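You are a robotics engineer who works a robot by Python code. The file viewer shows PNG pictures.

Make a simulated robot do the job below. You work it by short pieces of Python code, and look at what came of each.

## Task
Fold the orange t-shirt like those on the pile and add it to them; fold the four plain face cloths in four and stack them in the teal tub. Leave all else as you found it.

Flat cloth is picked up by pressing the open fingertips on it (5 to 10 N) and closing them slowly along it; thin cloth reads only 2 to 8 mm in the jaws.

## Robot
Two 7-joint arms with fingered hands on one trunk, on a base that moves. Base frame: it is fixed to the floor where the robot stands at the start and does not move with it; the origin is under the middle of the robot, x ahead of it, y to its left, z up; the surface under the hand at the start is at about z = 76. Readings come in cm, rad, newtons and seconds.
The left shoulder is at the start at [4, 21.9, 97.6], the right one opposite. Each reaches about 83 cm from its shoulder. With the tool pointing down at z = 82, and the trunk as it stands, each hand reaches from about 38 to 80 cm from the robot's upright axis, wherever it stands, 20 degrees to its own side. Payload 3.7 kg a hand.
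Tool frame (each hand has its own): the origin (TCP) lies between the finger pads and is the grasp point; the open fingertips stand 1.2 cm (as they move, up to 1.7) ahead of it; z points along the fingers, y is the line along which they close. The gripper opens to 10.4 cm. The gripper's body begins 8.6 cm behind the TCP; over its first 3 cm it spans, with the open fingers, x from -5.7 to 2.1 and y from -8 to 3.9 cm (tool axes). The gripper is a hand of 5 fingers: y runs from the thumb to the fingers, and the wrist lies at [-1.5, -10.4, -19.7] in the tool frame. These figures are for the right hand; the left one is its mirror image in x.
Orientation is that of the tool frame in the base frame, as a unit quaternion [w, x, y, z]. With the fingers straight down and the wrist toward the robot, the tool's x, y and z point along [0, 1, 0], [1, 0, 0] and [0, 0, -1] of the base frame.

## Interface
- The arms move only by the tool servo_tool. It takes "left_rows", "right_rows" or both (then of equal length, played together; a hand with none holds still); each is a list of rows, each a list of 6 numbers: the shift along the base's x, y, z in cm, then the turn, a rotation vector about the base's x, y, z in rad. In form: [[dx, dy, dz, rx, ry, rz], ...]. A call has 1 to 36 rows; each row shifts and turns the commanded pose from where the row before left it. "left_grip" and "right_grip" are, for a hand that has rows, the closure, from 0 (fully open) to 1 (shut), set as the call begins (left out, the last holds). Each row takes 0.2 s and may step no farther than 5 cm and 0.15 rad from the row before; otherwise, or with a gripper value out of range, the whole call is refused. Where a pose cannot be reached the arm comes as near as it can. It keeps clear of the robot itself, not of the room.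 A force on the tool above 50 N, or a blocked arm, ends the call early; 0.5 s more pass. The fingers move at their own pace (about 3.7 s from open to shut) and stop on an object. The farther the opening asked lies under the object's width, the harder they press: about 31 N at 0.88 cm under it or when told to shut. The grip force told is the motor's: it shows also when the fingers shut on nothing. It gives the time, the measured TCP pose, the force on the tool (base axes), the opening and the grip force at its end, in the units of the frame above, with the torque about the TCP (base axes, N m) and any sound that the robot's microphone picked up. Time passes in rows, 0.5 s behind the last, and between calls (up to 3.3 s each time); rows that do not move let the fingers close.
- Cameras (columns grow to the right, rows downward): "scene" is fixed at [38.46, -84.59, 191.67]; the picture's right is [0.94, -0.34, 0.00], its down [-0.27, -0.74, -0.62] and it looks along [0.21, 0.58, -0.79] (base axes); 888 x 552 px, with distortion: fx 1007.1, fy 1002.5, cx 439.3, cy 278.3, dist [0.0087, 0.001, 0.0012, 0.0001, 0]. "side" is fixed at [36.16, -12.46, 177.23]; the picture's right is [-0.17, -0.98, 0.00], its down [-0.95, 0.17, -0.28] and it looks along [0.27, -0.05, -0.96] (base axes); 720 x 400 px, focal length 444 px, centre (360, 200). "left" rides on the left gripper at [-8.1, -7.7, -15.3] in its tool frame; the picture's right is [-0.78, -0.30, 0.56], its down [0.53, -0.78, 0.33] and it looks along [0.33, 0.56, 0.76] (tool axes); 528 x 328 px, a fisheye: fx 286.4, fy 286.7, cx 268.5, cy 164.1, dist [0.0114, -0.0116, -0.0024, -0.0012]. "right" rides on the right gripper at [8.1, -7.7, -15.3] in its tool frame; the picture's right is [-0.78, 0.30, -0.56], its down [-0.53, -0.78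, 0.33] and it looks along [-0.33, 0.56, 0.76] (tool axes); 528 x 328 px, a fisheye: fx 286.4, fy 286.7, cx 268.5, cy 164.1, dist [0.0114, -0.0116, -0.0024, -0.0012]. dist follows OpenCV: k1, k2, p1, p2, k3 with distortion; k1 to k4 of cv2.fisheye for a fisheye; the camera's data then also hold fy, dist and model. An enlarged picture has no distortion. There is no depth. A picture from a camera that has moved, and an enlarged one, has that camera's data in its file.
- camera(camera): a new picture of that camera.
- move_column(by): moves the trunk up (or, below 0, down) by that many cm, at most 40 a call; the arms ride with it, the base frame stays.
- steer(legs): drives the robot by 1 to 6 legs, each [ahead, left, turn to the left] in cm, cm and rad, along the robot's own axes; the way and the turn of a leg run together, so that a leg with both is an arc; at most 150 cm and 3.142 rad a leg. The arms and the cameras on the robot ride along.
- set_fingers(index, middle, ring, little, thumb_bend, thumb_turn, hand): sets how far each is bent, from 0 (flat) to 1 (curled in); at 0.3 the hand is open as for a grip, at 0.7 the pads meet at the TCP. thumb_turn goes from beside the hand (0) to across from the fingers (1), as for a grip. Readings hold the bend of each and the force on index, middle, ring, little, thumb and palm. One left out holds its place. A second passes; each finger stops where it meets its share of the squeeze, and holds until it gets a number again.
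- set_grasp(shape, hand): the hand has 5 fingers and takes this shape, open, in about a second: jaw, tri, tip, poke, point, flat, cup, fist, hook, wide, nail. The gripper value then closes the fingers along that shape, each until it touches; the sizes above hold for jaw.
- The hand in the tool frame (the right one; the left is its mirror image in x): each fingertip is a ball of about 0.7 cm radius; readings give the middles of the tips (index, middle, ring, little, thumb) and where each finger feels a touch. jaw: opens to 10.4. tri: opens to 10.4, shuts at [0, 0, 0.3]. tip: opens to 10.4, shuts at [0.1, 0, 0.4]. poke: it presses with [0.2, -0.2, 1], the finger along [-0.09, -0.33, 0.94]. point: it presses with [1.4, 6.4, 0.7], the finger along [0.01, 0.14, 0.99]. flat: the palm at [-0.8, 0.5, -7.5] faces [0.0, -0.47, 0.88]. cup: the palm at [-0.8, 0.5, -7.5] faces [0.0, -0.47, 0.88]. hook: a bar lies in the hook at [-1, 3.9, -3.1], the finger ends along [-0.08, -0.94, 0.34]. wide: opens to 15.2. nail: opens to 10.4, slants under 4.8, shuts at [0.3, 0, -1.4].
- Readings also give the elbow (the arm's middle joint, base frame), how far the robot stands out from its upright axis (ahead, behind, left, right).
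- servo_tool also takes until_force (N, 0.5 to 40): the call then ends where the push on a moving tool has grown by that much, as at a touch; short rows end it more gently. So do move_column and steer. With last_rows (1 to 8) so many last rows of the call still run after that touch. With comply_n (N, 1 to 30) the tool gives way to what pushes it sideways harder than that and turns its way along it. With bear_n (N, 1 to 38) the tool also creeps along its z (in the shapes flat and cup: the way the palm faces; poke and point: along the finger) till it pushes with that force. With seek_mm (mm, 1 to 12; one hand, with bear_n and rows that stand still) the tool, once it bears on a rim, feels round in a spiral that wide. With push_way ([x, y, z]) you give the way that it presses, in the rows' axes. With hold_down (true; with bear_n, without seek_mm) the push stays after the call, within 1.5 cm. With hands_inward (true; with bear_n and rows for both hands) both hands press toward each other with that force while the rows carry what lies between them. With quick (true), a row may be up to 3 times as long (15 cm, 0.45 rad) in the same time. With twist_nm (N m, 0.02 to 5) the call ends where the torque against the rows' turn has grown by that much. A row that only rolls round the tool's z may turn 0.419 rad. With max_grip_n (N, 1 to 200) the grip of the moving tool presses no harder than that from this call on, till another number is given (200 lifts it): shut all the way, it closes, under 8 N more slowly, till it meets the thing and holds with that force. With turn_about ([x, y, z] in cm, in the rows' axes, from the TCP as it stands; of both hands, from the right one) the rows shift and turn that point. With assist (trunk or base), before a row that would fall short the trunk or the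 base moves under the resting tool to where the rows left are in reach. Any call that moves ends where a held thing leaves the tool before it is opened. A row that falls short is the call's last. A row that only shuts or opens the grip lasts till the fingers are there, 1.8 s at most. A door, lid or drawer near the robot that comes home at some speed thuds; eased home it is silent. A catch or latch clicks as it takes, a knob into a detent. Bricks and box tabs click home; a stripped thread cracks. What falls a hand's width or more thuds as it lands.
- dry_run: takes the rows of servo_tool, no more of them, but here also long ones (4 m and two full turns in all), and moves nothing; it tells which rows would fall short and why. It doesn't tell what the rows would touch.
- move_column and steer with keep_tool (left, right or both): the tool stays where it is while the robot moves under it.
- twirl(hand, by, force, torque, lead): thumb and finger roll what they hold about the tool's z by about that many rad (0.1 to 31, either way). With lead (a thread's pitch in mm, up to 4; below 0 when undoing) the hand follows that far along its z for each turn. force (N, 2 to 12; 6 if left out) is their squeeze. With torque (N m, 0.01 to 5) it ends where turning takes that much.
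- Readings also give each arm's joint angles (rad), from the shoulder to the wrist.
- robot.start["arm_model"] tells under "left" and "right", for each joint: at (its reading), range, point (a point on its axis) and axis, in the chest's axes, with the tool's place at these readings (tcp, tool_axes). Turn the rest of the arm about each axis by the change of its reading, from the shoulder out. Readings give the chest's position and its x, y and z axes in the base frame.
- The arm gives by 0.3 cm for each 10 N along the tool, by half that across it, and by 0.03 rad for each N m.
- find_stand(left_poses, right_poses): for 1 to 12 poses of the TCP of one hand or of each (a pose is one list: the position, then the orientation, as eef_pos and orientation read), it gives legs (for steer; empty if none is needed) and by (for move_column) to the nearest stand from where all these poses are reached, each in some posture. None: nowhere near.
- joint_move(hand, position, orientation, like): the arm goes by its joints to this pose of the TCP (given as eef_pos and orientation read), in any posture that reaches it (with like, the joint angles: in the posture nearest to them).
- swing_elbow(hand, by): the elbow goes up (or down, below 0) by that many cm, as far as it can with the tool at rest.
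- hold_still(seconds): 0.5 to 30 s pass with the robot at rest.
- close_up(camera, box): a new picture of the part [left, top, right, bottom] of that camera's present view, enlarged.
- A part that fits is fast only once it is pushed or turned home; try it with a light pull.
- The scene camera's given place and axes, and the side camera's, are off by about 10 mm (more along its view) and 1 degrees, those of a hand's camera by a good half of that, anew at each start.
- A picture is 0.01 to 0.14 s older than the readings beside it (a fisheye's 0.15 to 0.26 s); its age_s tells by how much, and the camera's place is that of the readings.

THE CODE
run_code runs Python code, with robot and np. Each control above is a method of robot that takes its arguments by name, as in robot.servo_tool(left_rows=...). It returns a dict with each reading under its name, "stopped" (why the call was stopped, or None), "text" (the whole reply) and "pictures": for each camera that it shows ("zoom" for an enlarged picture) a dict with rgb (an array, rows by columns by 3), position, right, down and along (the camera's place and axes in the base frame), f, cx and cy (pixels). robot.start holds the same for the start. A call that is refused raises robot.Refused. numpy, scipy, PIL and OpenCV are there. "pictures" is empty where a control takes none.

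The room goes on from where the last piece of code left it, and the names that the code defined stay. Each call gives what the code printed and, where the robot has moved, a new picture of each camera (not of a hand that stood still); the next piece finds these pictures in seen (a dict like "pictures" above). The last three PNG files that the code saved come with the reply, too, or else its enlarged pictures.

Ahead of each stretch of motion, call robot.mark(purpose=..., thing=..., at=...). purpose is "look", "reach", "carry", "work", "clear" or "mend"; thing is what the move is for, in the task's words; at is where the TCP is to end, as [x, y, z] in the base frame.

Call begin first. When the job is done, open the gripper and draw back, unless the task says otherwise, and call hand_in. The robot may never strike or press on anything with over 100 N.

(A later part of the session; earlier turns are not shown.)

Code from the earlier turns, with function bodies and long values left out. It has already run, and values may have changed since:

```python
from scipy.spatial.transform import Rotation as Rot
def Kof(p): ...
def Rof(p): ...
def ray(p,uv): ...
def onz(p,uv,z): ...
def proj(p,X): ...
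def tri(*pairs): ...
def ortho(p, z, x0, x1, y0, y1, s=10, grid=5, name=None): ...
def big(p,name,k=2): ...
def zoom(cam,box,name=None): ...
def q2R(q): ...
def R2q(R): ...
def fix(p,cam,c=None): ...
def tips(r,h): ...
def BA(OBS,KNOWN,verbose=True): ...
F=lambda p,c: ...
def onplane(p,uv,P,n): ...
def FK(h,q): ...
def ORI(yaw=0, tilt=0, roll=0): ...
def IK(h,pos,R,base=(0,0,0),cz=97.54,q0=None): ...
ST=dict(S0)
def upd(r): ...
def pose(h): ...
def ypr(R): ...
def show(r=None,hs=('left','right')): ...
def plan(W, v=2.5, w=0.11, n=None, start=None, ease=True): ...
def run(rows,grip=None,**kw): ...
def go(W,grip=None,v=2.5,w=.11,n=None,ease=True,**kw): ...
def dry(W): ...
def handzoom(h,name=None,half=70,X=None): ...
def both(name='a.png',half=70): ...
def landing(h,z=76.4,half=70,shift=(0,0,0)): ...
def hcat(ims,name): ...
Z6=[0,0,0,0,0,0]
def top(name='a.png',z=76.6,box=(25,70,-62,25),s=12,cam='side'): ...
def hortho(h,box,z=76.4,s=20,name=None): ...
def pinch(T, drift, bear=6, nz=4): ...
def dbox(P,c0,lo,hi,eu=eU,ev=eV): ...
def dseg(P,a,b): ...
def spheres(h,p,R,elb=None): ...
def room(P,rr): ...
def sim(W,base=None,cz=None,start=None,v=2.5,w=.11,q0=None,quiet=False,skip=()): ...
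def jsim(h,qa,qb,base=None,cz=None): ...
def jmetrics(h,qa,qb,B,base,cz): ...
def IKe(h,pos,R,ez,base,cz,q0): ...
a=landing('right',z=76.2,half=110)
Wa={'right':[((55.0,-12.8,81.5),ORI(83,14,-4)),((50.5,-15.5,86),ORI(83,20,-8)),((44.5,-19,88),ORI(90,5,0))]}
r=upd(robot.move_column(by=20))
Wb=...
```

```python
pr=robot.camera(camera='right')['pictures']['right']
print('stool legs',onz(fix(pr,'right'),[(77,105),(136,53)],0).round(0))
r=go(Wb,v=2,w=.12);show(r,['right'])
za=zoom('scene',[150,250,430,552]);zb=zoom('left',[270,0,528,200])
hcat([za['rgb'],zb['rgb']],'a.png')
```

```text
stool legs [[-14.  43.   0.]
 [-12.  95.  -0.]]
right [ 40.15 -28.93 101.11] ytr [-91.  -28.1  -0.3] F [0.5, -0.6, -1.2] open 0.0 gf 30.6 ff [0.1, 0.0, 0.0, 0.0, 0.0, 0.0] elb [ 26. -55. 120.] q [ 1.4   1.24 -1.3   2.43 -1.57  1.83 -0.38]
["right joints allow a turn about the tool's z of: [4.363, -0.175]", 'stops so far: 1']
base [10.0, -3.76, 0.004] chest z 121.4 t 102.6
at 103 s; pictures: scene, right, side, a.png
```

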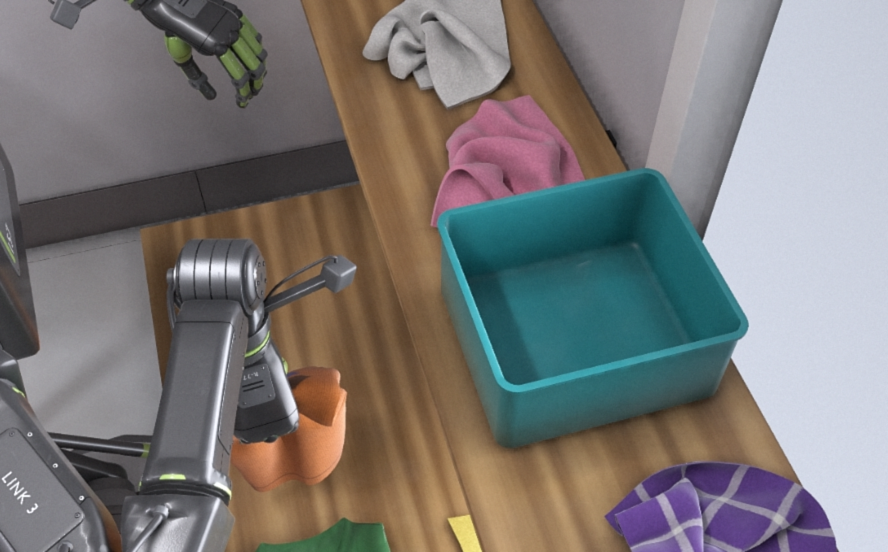

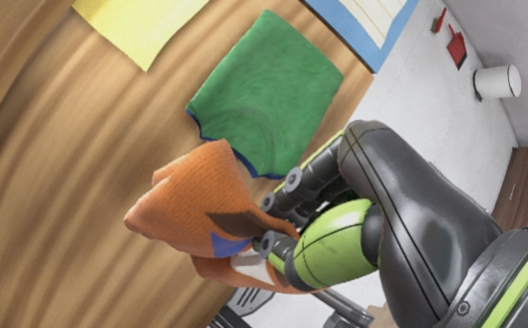

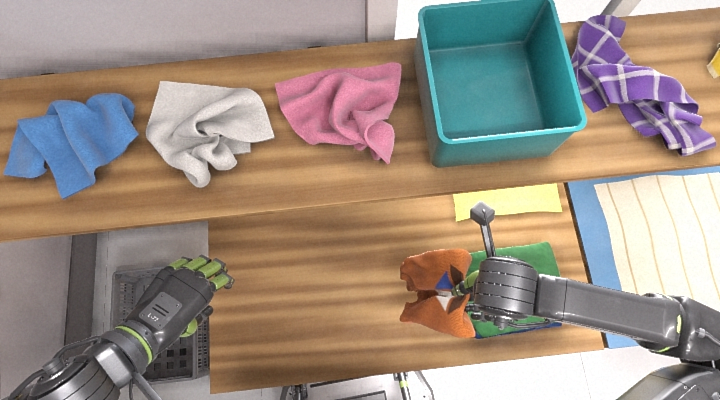

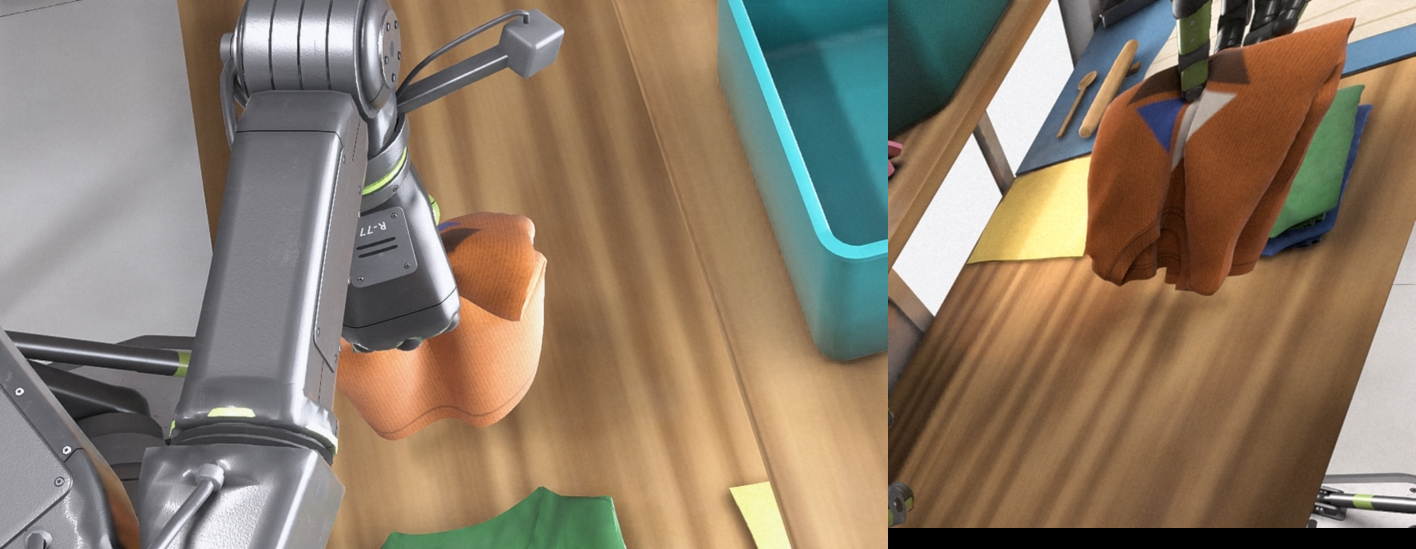

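```python
zs=zoom('side',[380,225,520,350],'b.png')
A=fix(za,'scene');Bq=fix(zb,'left');C=fix(zs,'side')
print('collar far',tri((Bq,(224,283)),(fix(seen['side'],'side'),(400,272))))
print('collar near',tri((Bq,(317,295)),(fix(seen['side'],'side'),(400,318))))
for z in (80,82,84):
    print(z,'scene hem',onz(A,[(392,438),(485,428),(440,418)],z).round(1).tolist(),'left hem',onz(Bq,[(355,274),(262,280)],z).round(1).tolist())
```

```text
collar far (array([ 46.38, -20.5 ,  88.5 ]), [0.26, 0.26])
collar near (array([ 37.95, -18.71,  88.04]), [0.07, 0.07])
80 scene hem [[36.8, -27.4, 80.0], [42.7, -28.8, 80.0], [40.1, -27.1, 80.0]] left hem [[36.6, -28.0, 80.0], [45.2, -28.1, 80.0]]
82 scene hem [[36.8, -28.5, 82.0], [42.6, -29.8, 82.0], [40.1, -28.1, 82.0]] left hem [[36.4, -26.3, 82.0], [44.6, -26.3, 82.0]]
84 scene hem [[36.8, -29.5, 84.0], [42.6, -30.9, 84.0], [40.1, -29.2, 84.0]] left hem [[36.2, -24.5, 84.0], [44.0, -24.6, 84.0]]
at 106 s; pictures: b.png
```

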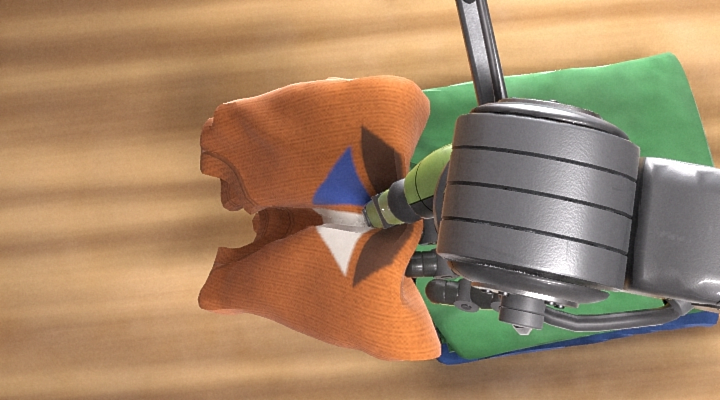

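```python
Wc={'right':[((40.3,-35,100.0),ORI(269,-28)),((40.4,-42.5,95.5),ORI(269,-26)),((40.5,-48.5,88.5),ORI(269,-20))]}
sim(Wc)
r=go(Wc,v=1.8);show(r,['right'])
zs=zoom('side',[420,225,600,350],'b.png');zb=zoom('left',[300,0,528,150],'a.png')
```

```text
right rows 12 ikerr 0.0 {'shelf': (2.9, 11)} q [ 1.14  1.62 -1.55  2.11 -2.03  1.37 -0.96] elb [ 15. -57. 121.]
hands apart 33.3 0
right [ 40.52 -48.5   88.51] ytr [-90.9 -19.9  -0. ] F [0.3, -0.4, -0.3] open 0.0 gf 31.6 ff [0.0, 0.0, 0.0, 0.0, 0.1, 0.0] elb [ 15. -58. 121.] q [ 1.08  1.61 -1.48  2.11 -2.03  1.38 -0.94]
["right joints allow a turn about the tool's z of: [6.109, -1.222]", 'stops so far: 1']
base [10.0, -3.76, 0.004] chest z 121.42 t 113.3
at 114 s; pictures: scene, right, side, b.png, a.png
```

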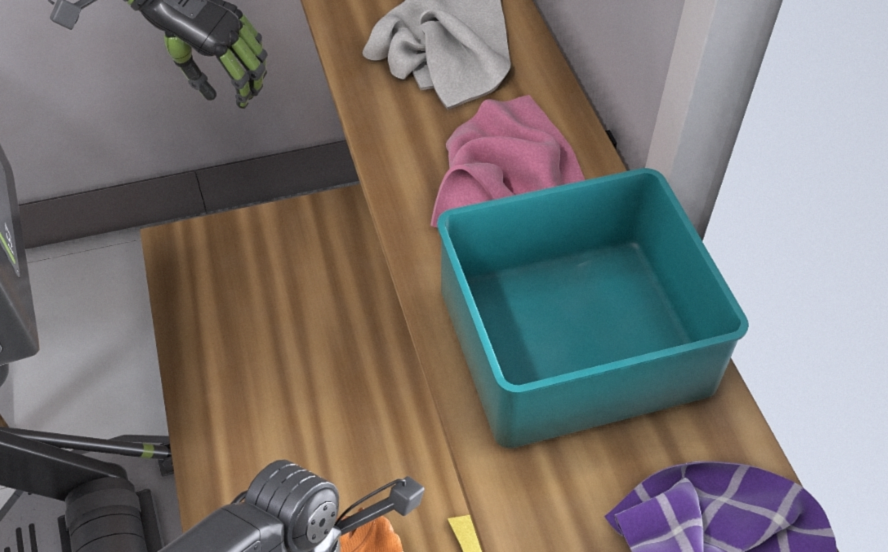

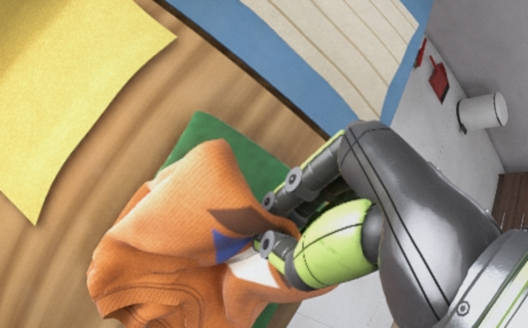

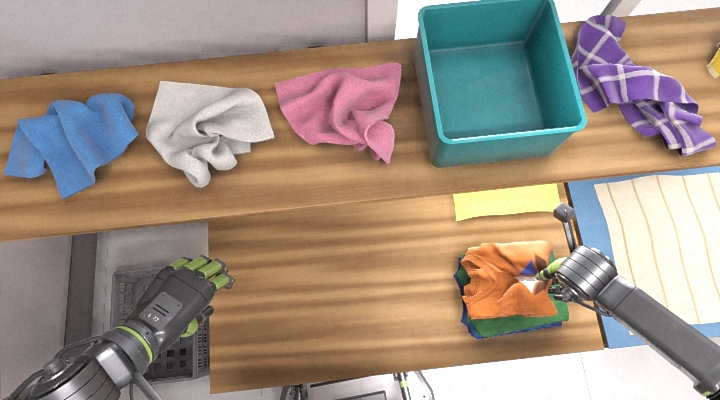

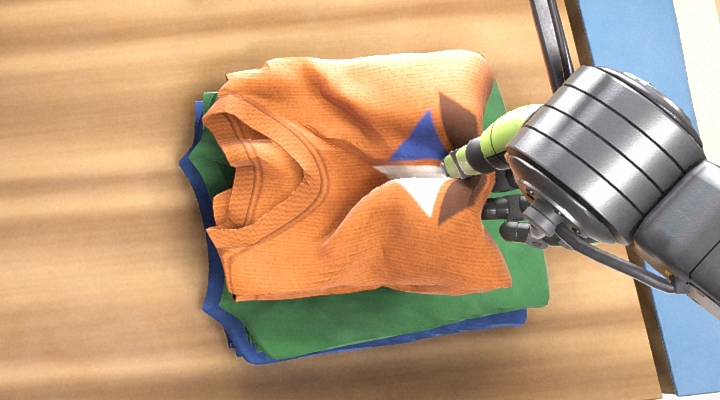

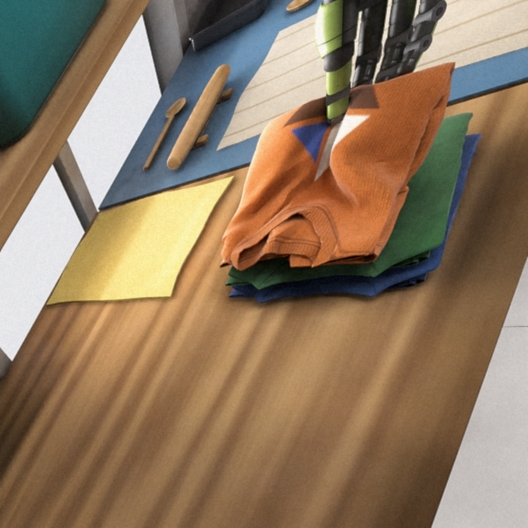

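```python
a=top(None,box=(26,56,-62,-27),s=20,z=80.3)
b_=hortho('left',(26,56,-62,-27),z=79.5)
hcat([a,b_],'a.png')
```

```text
at 116 s; pictures: a.png
```

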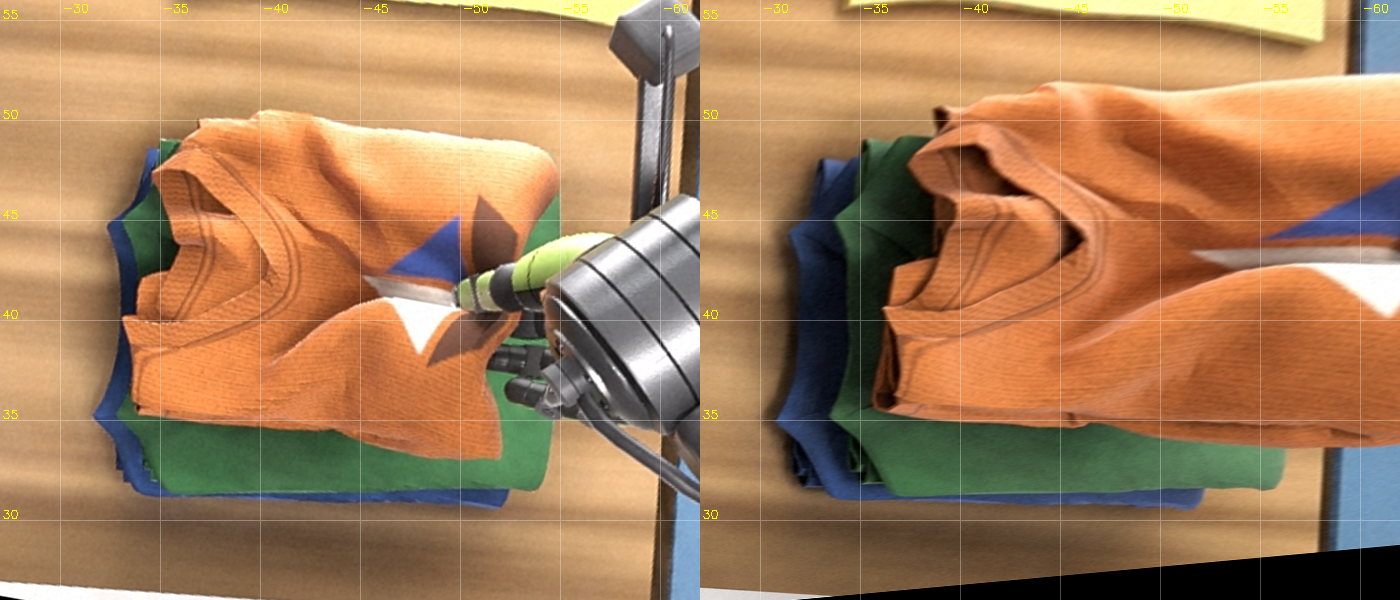

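```python
Wd={'right':[((40.2,-51,84.5),ORI(270,-10)),((40.0,-52,81.6),ORI(271,0))]}
sim(Wd)
r=go(Wd,v=1.4);show(r,['right'])
r=run({'right':[[0,0,-.3,0,0,0]]*6},until_force=1.5);show(r,['right'])
a=top(None,box=(26,56,-62,-27),s=18,z=80.3)
hcat([a,zoom('left',[300,0,528,150])['rgb']],'a.png')
```

```text
right rows 5 ikerr 0.0 {'shelf': (3.3, 0)} q [ 0.93  1.43 -1.63  2.04 -2.48  1.48 -0.69] elb [ 19. -57. 118.]
hands apart 45.4 4
right [ 40.16 -51.9   81.92] ytr [-89.   -0.3   0.6] F [0.4, 0.7, 8.8] open 0.0 gf 31.0 ff [0.0, 0.0, 0.0, 0.1, 0.0, 0.0] elb [ 19. -57. 118.] q [ 0.92  1.43 -1.6   2.05 -2.48  1.49 -0.69]
["right joints allow a turn about the tool's z of: [6.283, -0.698]", 'stops so far: 1']
base [10.01, -3.76, 0.004] chest z 121.41 t 117.3
STOPPED: stopped in row 2 (right hand): the force on the tool changed by as much as was asked; the commanded pose now lies on the row's line, as far along as the tool got
right [ 40.2  -51.99  82.  ] ytr [-89.1  -0.2   0.6] F [0.9, 0.4, 5.1] open 0.0 gf 31.3 ff [0.0, 0.0, 0.0, 0.0, 0.1, 0.1] elb [ 19. -57. 118.] q [ 0.92  1.44 -1.6   2.05 -2.48  1.5  -0.69]
["right joints allow a turn about the tool's z of: [6.283, -0.698]", 'stops so far: 1', "stopped in row 2 (right hand): the force on the tool changed by as much as was asked; the commanded pose now lies on the row's line, as far along as the tool got"]
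base [10.01, -3.76, 0.004] chest z 121.43 t 118.2
at 118 s; pictures: scene, right, side, a.png
```

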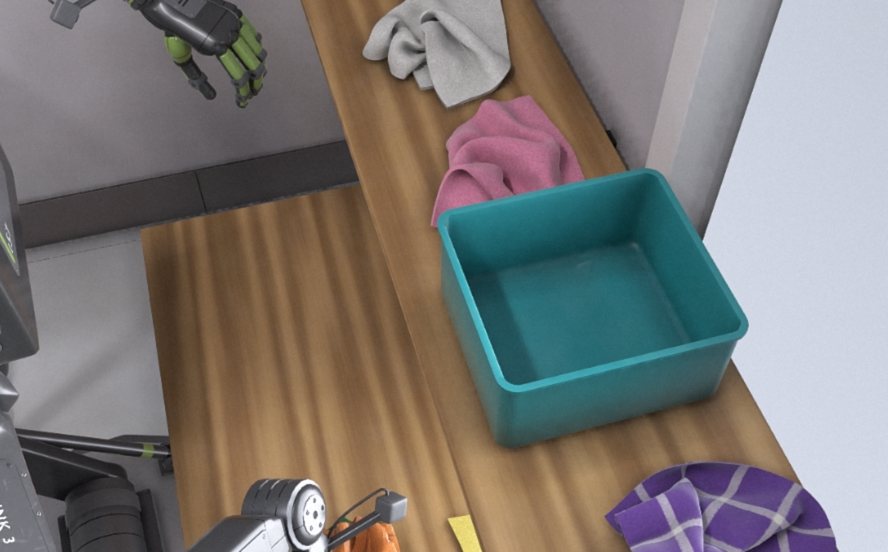

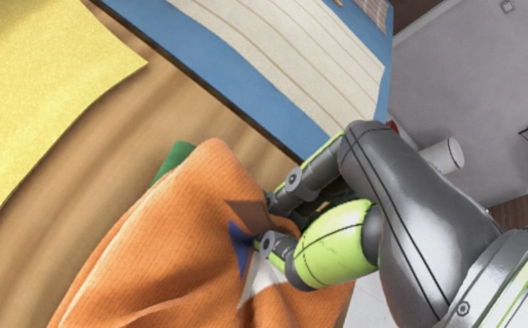

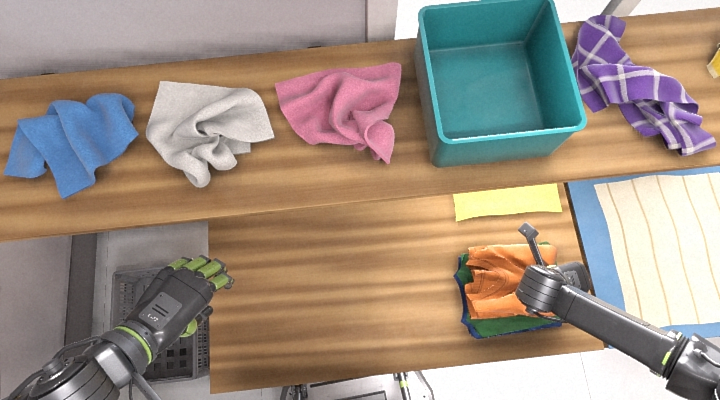

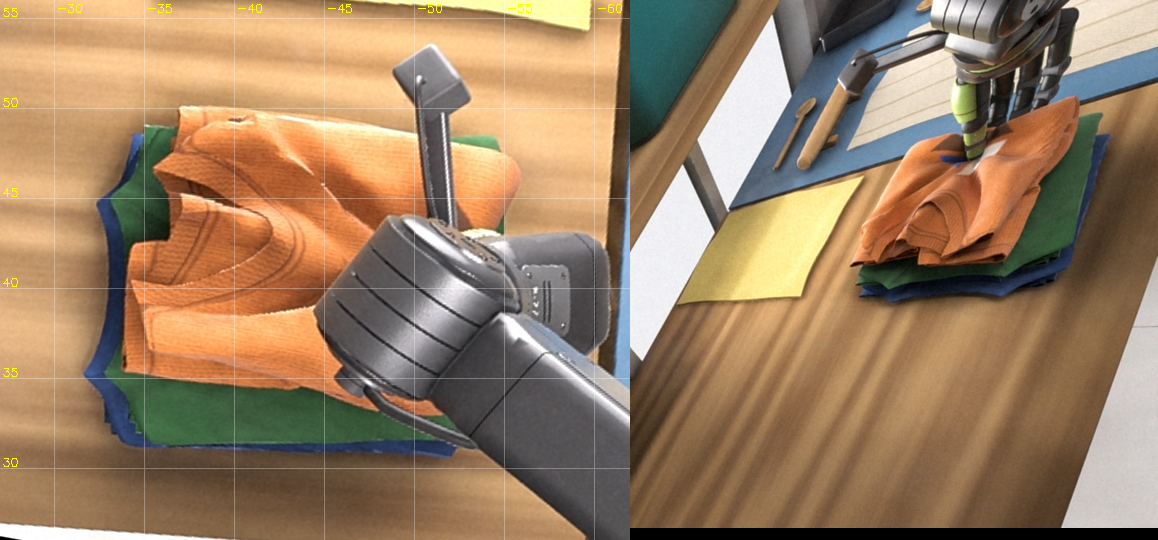

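```python
robot.mark(purpose='clear',thing='orange t-shirt',at=[40.2,-53,86])
r=go({'right':[((40.2,-52.3,82.45),ORI(271,2)),((40.2,-53.2,82.6),ORI(271,3))]},grip=.52,n=10);show(r,['right'])
a=top(None,box=(26,56,-62,-27),s=18,z=81.5)
hcat([a,zoom('left',[300,0,528,150])['rgb']],'a.png')
```

```text
right [ 40.06 -53.26  82.4 ] ytr [-89.1   3.3  -0.5] F [0.3, 0.6, 0.6] open 5.01 gf 0.0 ff [0.0, 0.0, 0.0, 0.0, 0.0, 0.0] elb [ 19. -57. 117.] q [ 0.92  1.43 -1.6   2.04 -2.5   1.55 -0.7 ]
["right joints allow a turn about the tool's z of: [6.283, -0.698]", 'stops so far: 1']
base [10.0, -3.76, 0.004] chest z 121.43 t 121.5
at 122 s; pictures: scene, right, side, a.png
```

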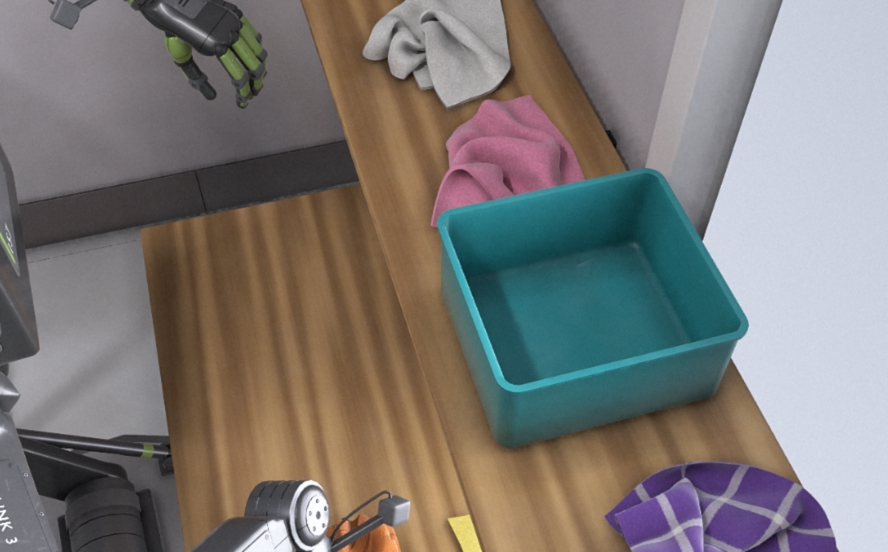

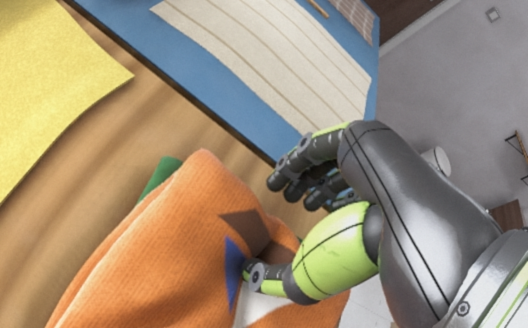

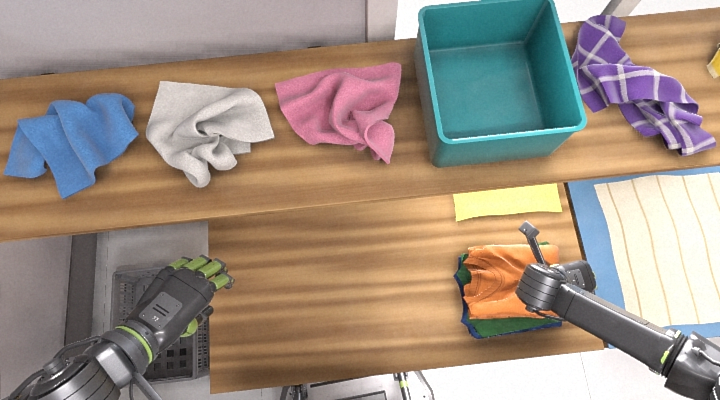

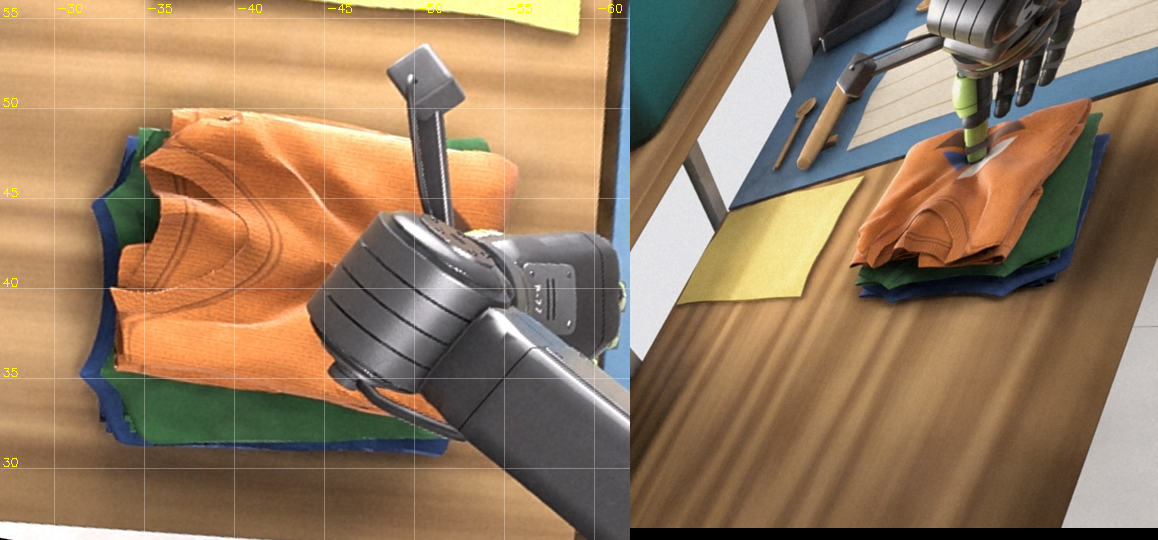

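```python
We={'right':[((40.3,-54,87),ORI(280,3)),((42,-56,91),ORI(325,5))]}
sim(We)
r=go(We,v=2,grip=.69);show(r,['right'])
a=top(None,box=(26,56,-62,-27),s=18,z=81.5)
hcat([a,zoom('left',[330,0,500,120])['rgb']],'a.png')
```

```text
right rows 11 ikerr 0.0 {} q [ 0.92  1.89 -1.53  2.16 -2.69  0.74 -1.55] elb [  8. -56. 126.]
hands apart 45.6 0
right [ 41.9  -56.04  91.06] ytr [-34.7   4.9  -0.1] F [0.4, 0.3, 0.4] open 3.02 gf 0.1 ff [0.0, 0.0, 0.0, 0.1, 0.0, 0.0] elb [  8. -57. 126.] q [ 0.93  1.89 -1.53  2.17 -2.68  0.75 -1.56]
["right joints allow a turn about the tool's z of: [6.283, -2.443]", 'stops so far: 1']
base [10.0, -3.76, 0.004] chest z 121.36 t 126.1
at 126 s; pictures: scene, right, side, a.png
```

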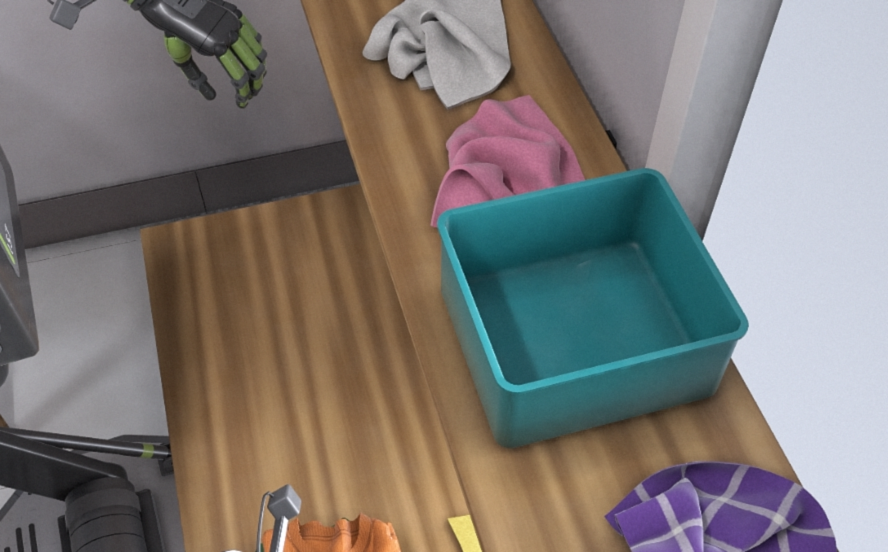

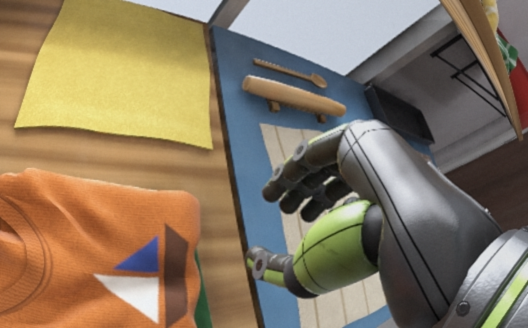

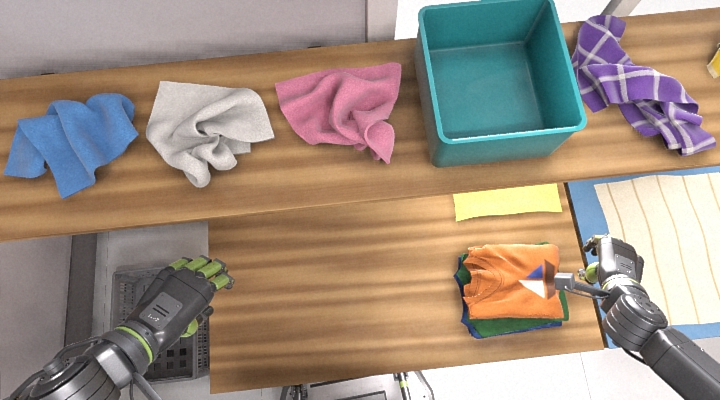

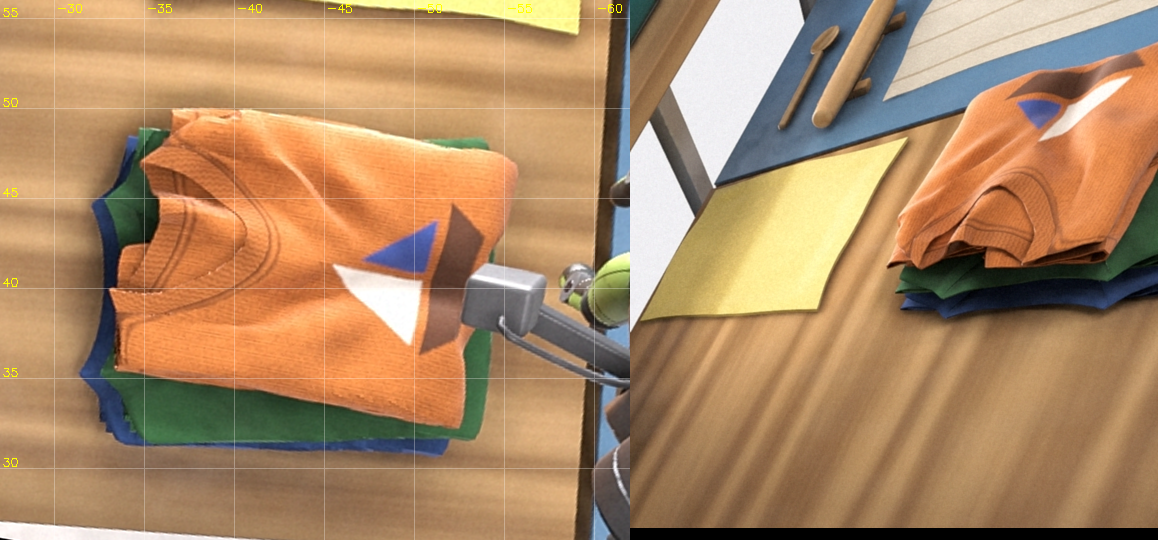

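```python
robot.mark(purpose='work',thing='orange t-shirt, square it on the pile',at=[34.2,-36,82.8])
Wf={'right':[((39,-44,89),ORI(345,-8)),((36.9,-36.2,85.2),ORI(357,-14)),((36.8,-36.1,83.8),ORI(357,-14))]}
sim(Wf)
r=go(Wf,v=2.2);show(r,['right'])
r=run({'right':[[0,0,-.3,0,0,0]]*6},until_force=1.2);show(r,['right'])
hcat([landing('right',z=81,half=110),zoom('left',[330,0,528,140])['rgb']],'a.png')
```

```text
right rows 11 ikerr 0.0 {} q [ 0.76  1.57 -1.51  2.39 -2.6   0.92 -1.88] elb [ 16. -57. 120.]
hands apart 35.6 9
right [ 36.87 -36.06  83.75] ytr [ -3.3 -14.1  -0. ] F [-0.3, -0.3, 0.3] open 3.02 gf 0.2 ff [0.0, 0.1, 0.1, 0.0, 0.1, 0.0] elb [ 16. -58. 120.] q [ 0.71  1.56 -1.45  2.39 -2.6   0.94 -1.87]
["right joints allow a turn about the tool's z of: [5.411, -0.524]", 'stops so far: 1']
base [10.0, -3.76, 0.004] chest z 121.36 t 129.1
STOPPED: stopped in row 6 (right hand): the force on the tool changed by as much as was asked; the commanded pose now lies on the row's line, as far along as the tool got
right [ 36.84 -36.09  82.79] ytr [ -3.3 -14.1  -0. ] F [-0.2, -0.2, 0.8] open 3.16 gf 0.0 ff [0.1, 0.0, 0.1, 0.0, 0.1, 0.0] elb [ 16. -58. 119.] q [ 0.69  1.54 -1.46  2.37 -2.63  0.93 -1.86]
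["right joints allow a turn about the tool's z of: [5.411, -0.524]", 'stops so far: 1', "stopped in row 6 (right hand): the force on the tool changed by as much as was asked; the commanded pose now lies on the row's line, as far along as the tool got"]
base [10.01, -3.76, 0.004] chest z 121.36 t 130.7
at 131 s; pictures: scene, right, side, a.png
```

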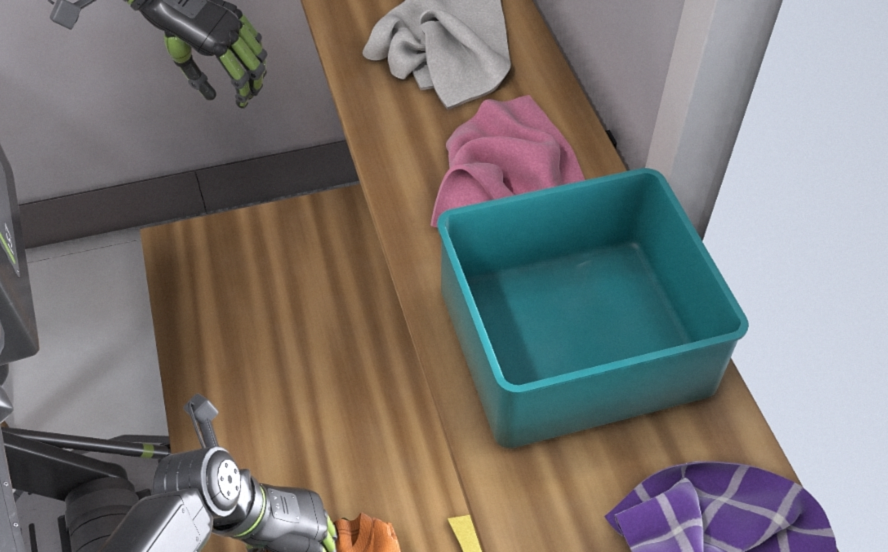

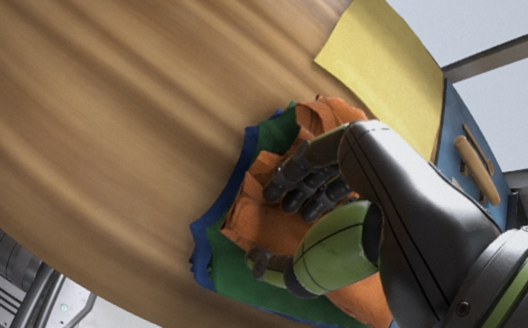

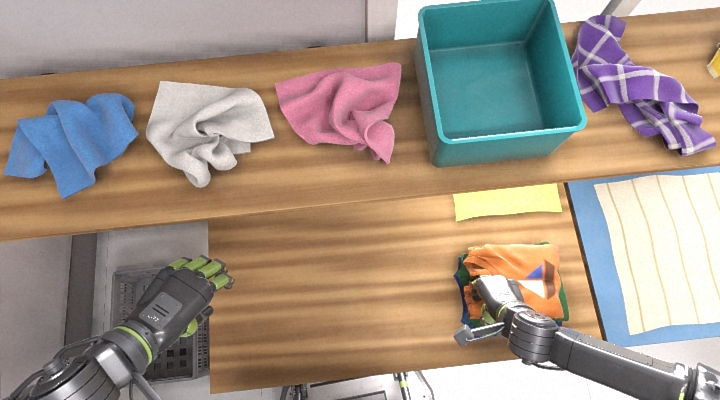

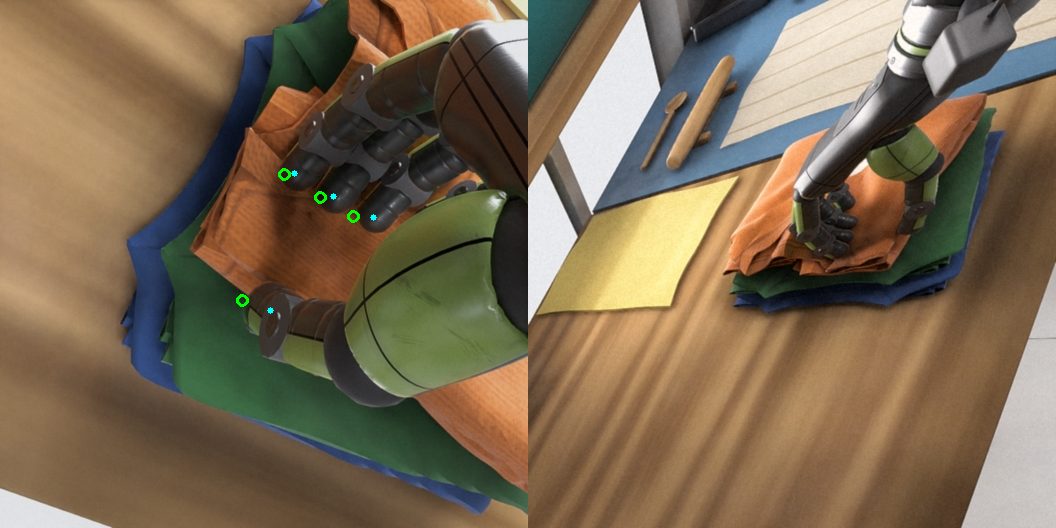

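```python
r=run({'right':[[-.5,-.05,-.1,0,0,0]]+[[-.6,-.06,0,0,0,0]]*4});show(r,['right'])
Wg={'right':[((34.3,-36.3,86),ORI(357,-12)),((44,-33,88),ORI(357,0))]}
sim(Wg)
r=go(Wg,v=2.2,grip=.1);show(r,['right'])
a=top(None,box=(26,56,-62,-27),s=18,z=81.5)
hcat([a,zoom('left',[330,0,528,140])['rgb']],'a.png')
hortho('right',(50,90,-68,-28),z=76.4,s=16,name='b.png');
```

```text
right [ 33.99 -36.3   82.71] ytr [ -3.3 -13.9   0. ] F [0.6, 0.1, 1.0] open 3.05 gf 0.1 ff [0.1, 0.0, 0.0, 0.0, 0.0, 0.0] elb [ 15. -58. 121.] q [ 0.64  1.6  -1.5   2.43 -2.74  0.89 -1.78]
["right joints allow a turn about the tool's z of: [5.411, -0.524]", 'stops so far: 1']
base [10.01, -3.76, 0.004] chest z 121.36 t 132.2
right rows 7 ikerr 1.4 {} q [ 0.24  1.43 -0.81  2.43 -2.75  1.07 -1.84] elb [ 17. -57. 116.]
hands apart 31.2 6
right [ 34.79 -36.4   86.33] ytr [ -2.8 -10.5  -0. ] F [-0.4, -0.1, 0.2] open 9.39 gf 0.1 ff [0.0, 0.0, 0.0, 0.0, 0.0, 0.0] elb [ 13. -58. 123.] q [ 0.67  1.69 -1.45  2.51 -2.71  0.89 -1.8 ]
['right hand out of reach, approached as far as the arm can: row 4 (row 4: joint 4 at its end (1 is at the shoulder); short by 1.3 cm and 0.035 rad)', "right joints allow a turn about the tool's z of: [0.0, -0.524]", 'stops so far: 1']
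base [10.0, -3.76, 0.004] chest z 121.36 t 133.5
at 134 s; pictures: scene, right, side, a.png, b.png
```

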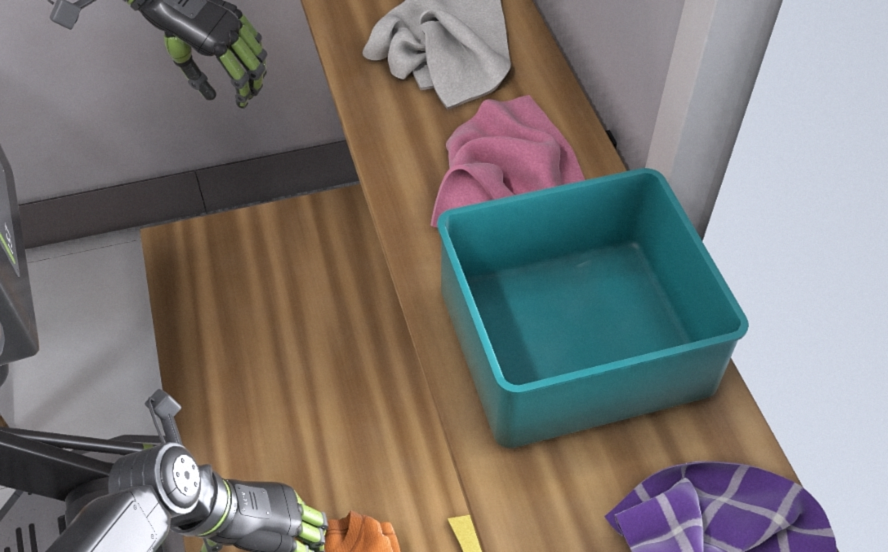

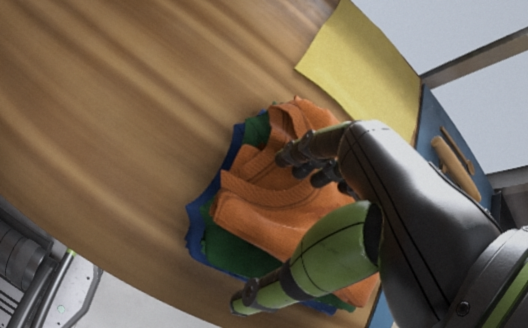

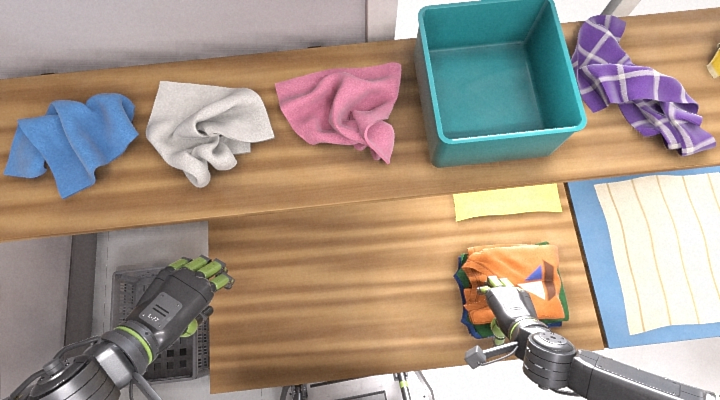

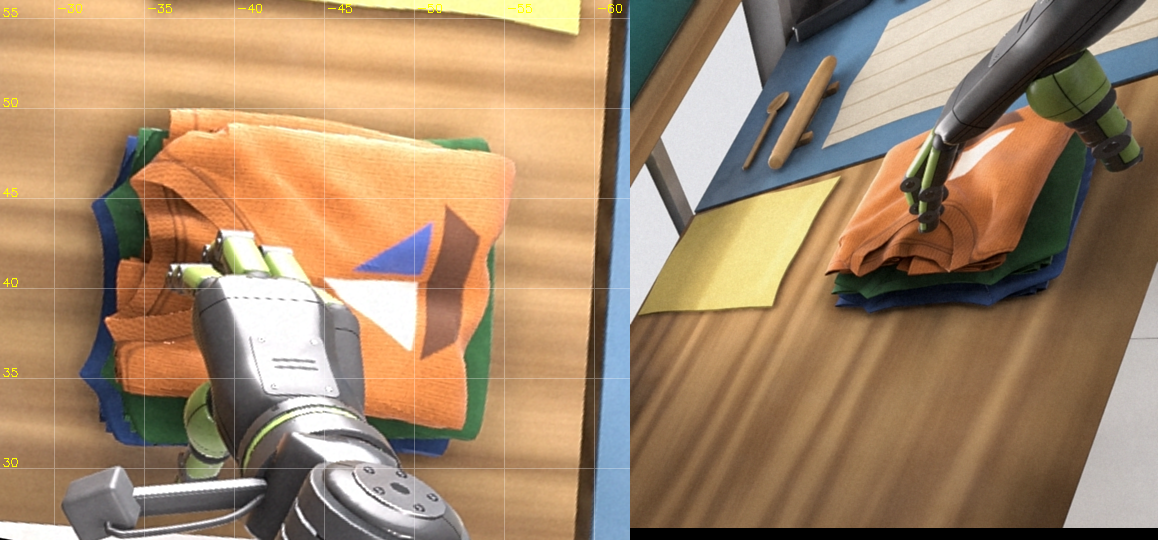

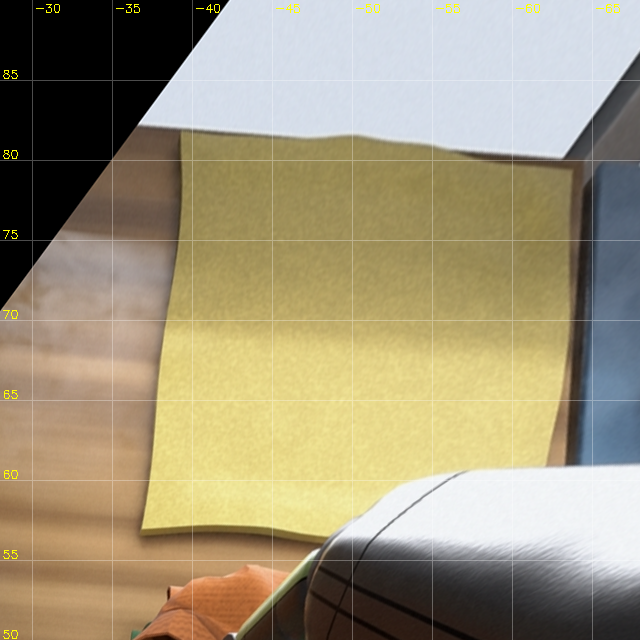

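```python
def check(W,v=2.5,w=.11,minc=1.2,skip=('table',)):
    rows=plan(W,v,w);base=ST['robot x, y, heading'];cz=ST['chest position'][2];S={};bad=[]
    for h in rows:
        p,R=pose(h);q=np.array(ST[h+'_joint angles']);S[h]=[]
        for i,rw in enumerate(rows[h]):
            p=p+rw[:3];R=Rot.from_rotvec(rw[3:]).as_matrix()@R
            q,e,pts=IK(h,p,R,base,cz,q);P,rr=spheres(h,p,R,pts[3]);S[h].append((P,rr))
            if e>.3: bad.append((h,i,'ik',round(e,1),q.round(2).tolist()))
            if abs(q[5])<.3: bad.append((h,i,'wrist singular',q.round(2).tolist()))
            for k,x in room(P,rr).items():
                if x<(minc if k!='table' else 1) and k not in skip: bad.append((h,i,k,round(float(x),1)))
    n=len(next(iter(rows.values())))
    for h in ('left','right'):
        if h not in S: S[h]=[spheres(h,*pose(h),ST[h+'_elbow'])]*n
    d=[(np.linalg.norm(a[0][:,None]-b[0][None],axis=2)-a[1][:,None]-b[1][None]).min() for a,b in zip(S['left'],S['right'])]
    if min(d)<1: bad.append(('hands',int(np.argmin(d)),round(min(d),1)))
    return bad
def sgo(W,grip=None,v=2.5,w=.11,n=None,minc=1.2,skip=(),**kw):
    bad=check(W,v,w,minc,skip)
    if bad: raise RuntimeError('not run: '+str(bad[:4]+bad[-2:]))
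    r=go(W,grip,v,w,n,**kw);show(r,list(W))
    if r['stopped'] or 'out of reach' in r['text'] or 'leant' in r['text']:
        if not kw.get('until_force'): raise RuntimeError('stopped')
    return r
Wy={'right':[((48,-38,87),ORI(-4,0)),((60,-41,83),ORI(-5,3)),((65,-42,78.2),ORI(-5,0))]}
qq=sim(Wy)
st={'right':((65,-42,77.3),ORI(-5))}
qq=sim({'right':[((64.5,-25,77.3),ORI(-4)),((59,-10,77.3),ORI(-2)),((46,-5.5,77.3),ORI(0))]},start=st,q0=qq)
st={'right':((46,-5.5,77.3),ORI(0))}
qr=sim({'right':[((50,-15,81),ORI(0)),((58,-24,77.3),ORI(0))]},start=st,q0=qq)
ql=sim({'left':[((50,5,90),ORI(-20,5)),((58,-3,77.3),ORI(0))]})
st={'left':((57,-3,77.3),ORI(0)),'right':((57,-24,77.3),ORI(0))}
qq=sim({'left':[((50,-3,85),ORI(0,10)),((41,-3,79),ORI(0,15))],'right':[((50,-24,85),ORI(0,10)),((41,-24,79),ORI(0,15))]},start=st,q0={**qr,**ql})
st={'right':((41,-24,79),ORI(0,15))}
qq=sim({'right':[((42,-24,82),ORI(-45,0)),((43,-23,77.5),ORI(-90,0)),((43,-14,85),ORI(-90,0)),((43,-5,79),ORI(-90,10))]},start=st,q0=qq)
```

```text
right rows 16 ikerr 0.5 {'shelf': (2.5, 12), 'table': (4.1, 15)} q [ 0.82  0.99 -1.23  1.37 -2.37  0.67 -2.39] elb [ 29. -51. 109.]
hands apart 34.9 5
right rows 23 ikerr 0.0 {'shelf': (5.0, 0), 'table': (3.2, 22)} q [ 1.17  0.3  -2.06  1.96 -2.81  1.46 -1.12] elb [ 42. -33. 108.]
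right rows 12 ikerr 0.0 {'table': (3.2, 11)} q [ 1.36  0.76 -2.14  1.78 -2.78  0.86 -1.39] elb [ 38. -46. 115.]
left rows 19 ikerr 1.6 {'shelf': (5.8, 4), 'table': (3.2, 18)} q [ 0.34  0.02 -0.72  1.57 -0.19 -1.33  0.75] elb [26. 18. 92.]
hands apart 21.5 14
left rows 11 ikerr 0.0 {'table': (5.0, 0)} q [-0.09  0.23 -1.05  2.06 -0.75 -1.35  1.06] elb [12. 24. 90.]
right rows 11 ikerr 9.1 {'table': (5.0, 0)} q [ 1.47  0.34 -2.52  2.32 -2.81  1.7  -0.68] elb [ 44. -35. 117.]
hands apart -0.8 0
right rows 29 ikerr 8.1 {'shelf': (5.7, 23), 'table': (3.4, 16)} q [ 1.2  -0.19 -2.02  1.33 -1.78  1.95  0.1 ] elb [ 42. -18. 109.]
at 134 s; pictures: none, as the robot has not moved
```

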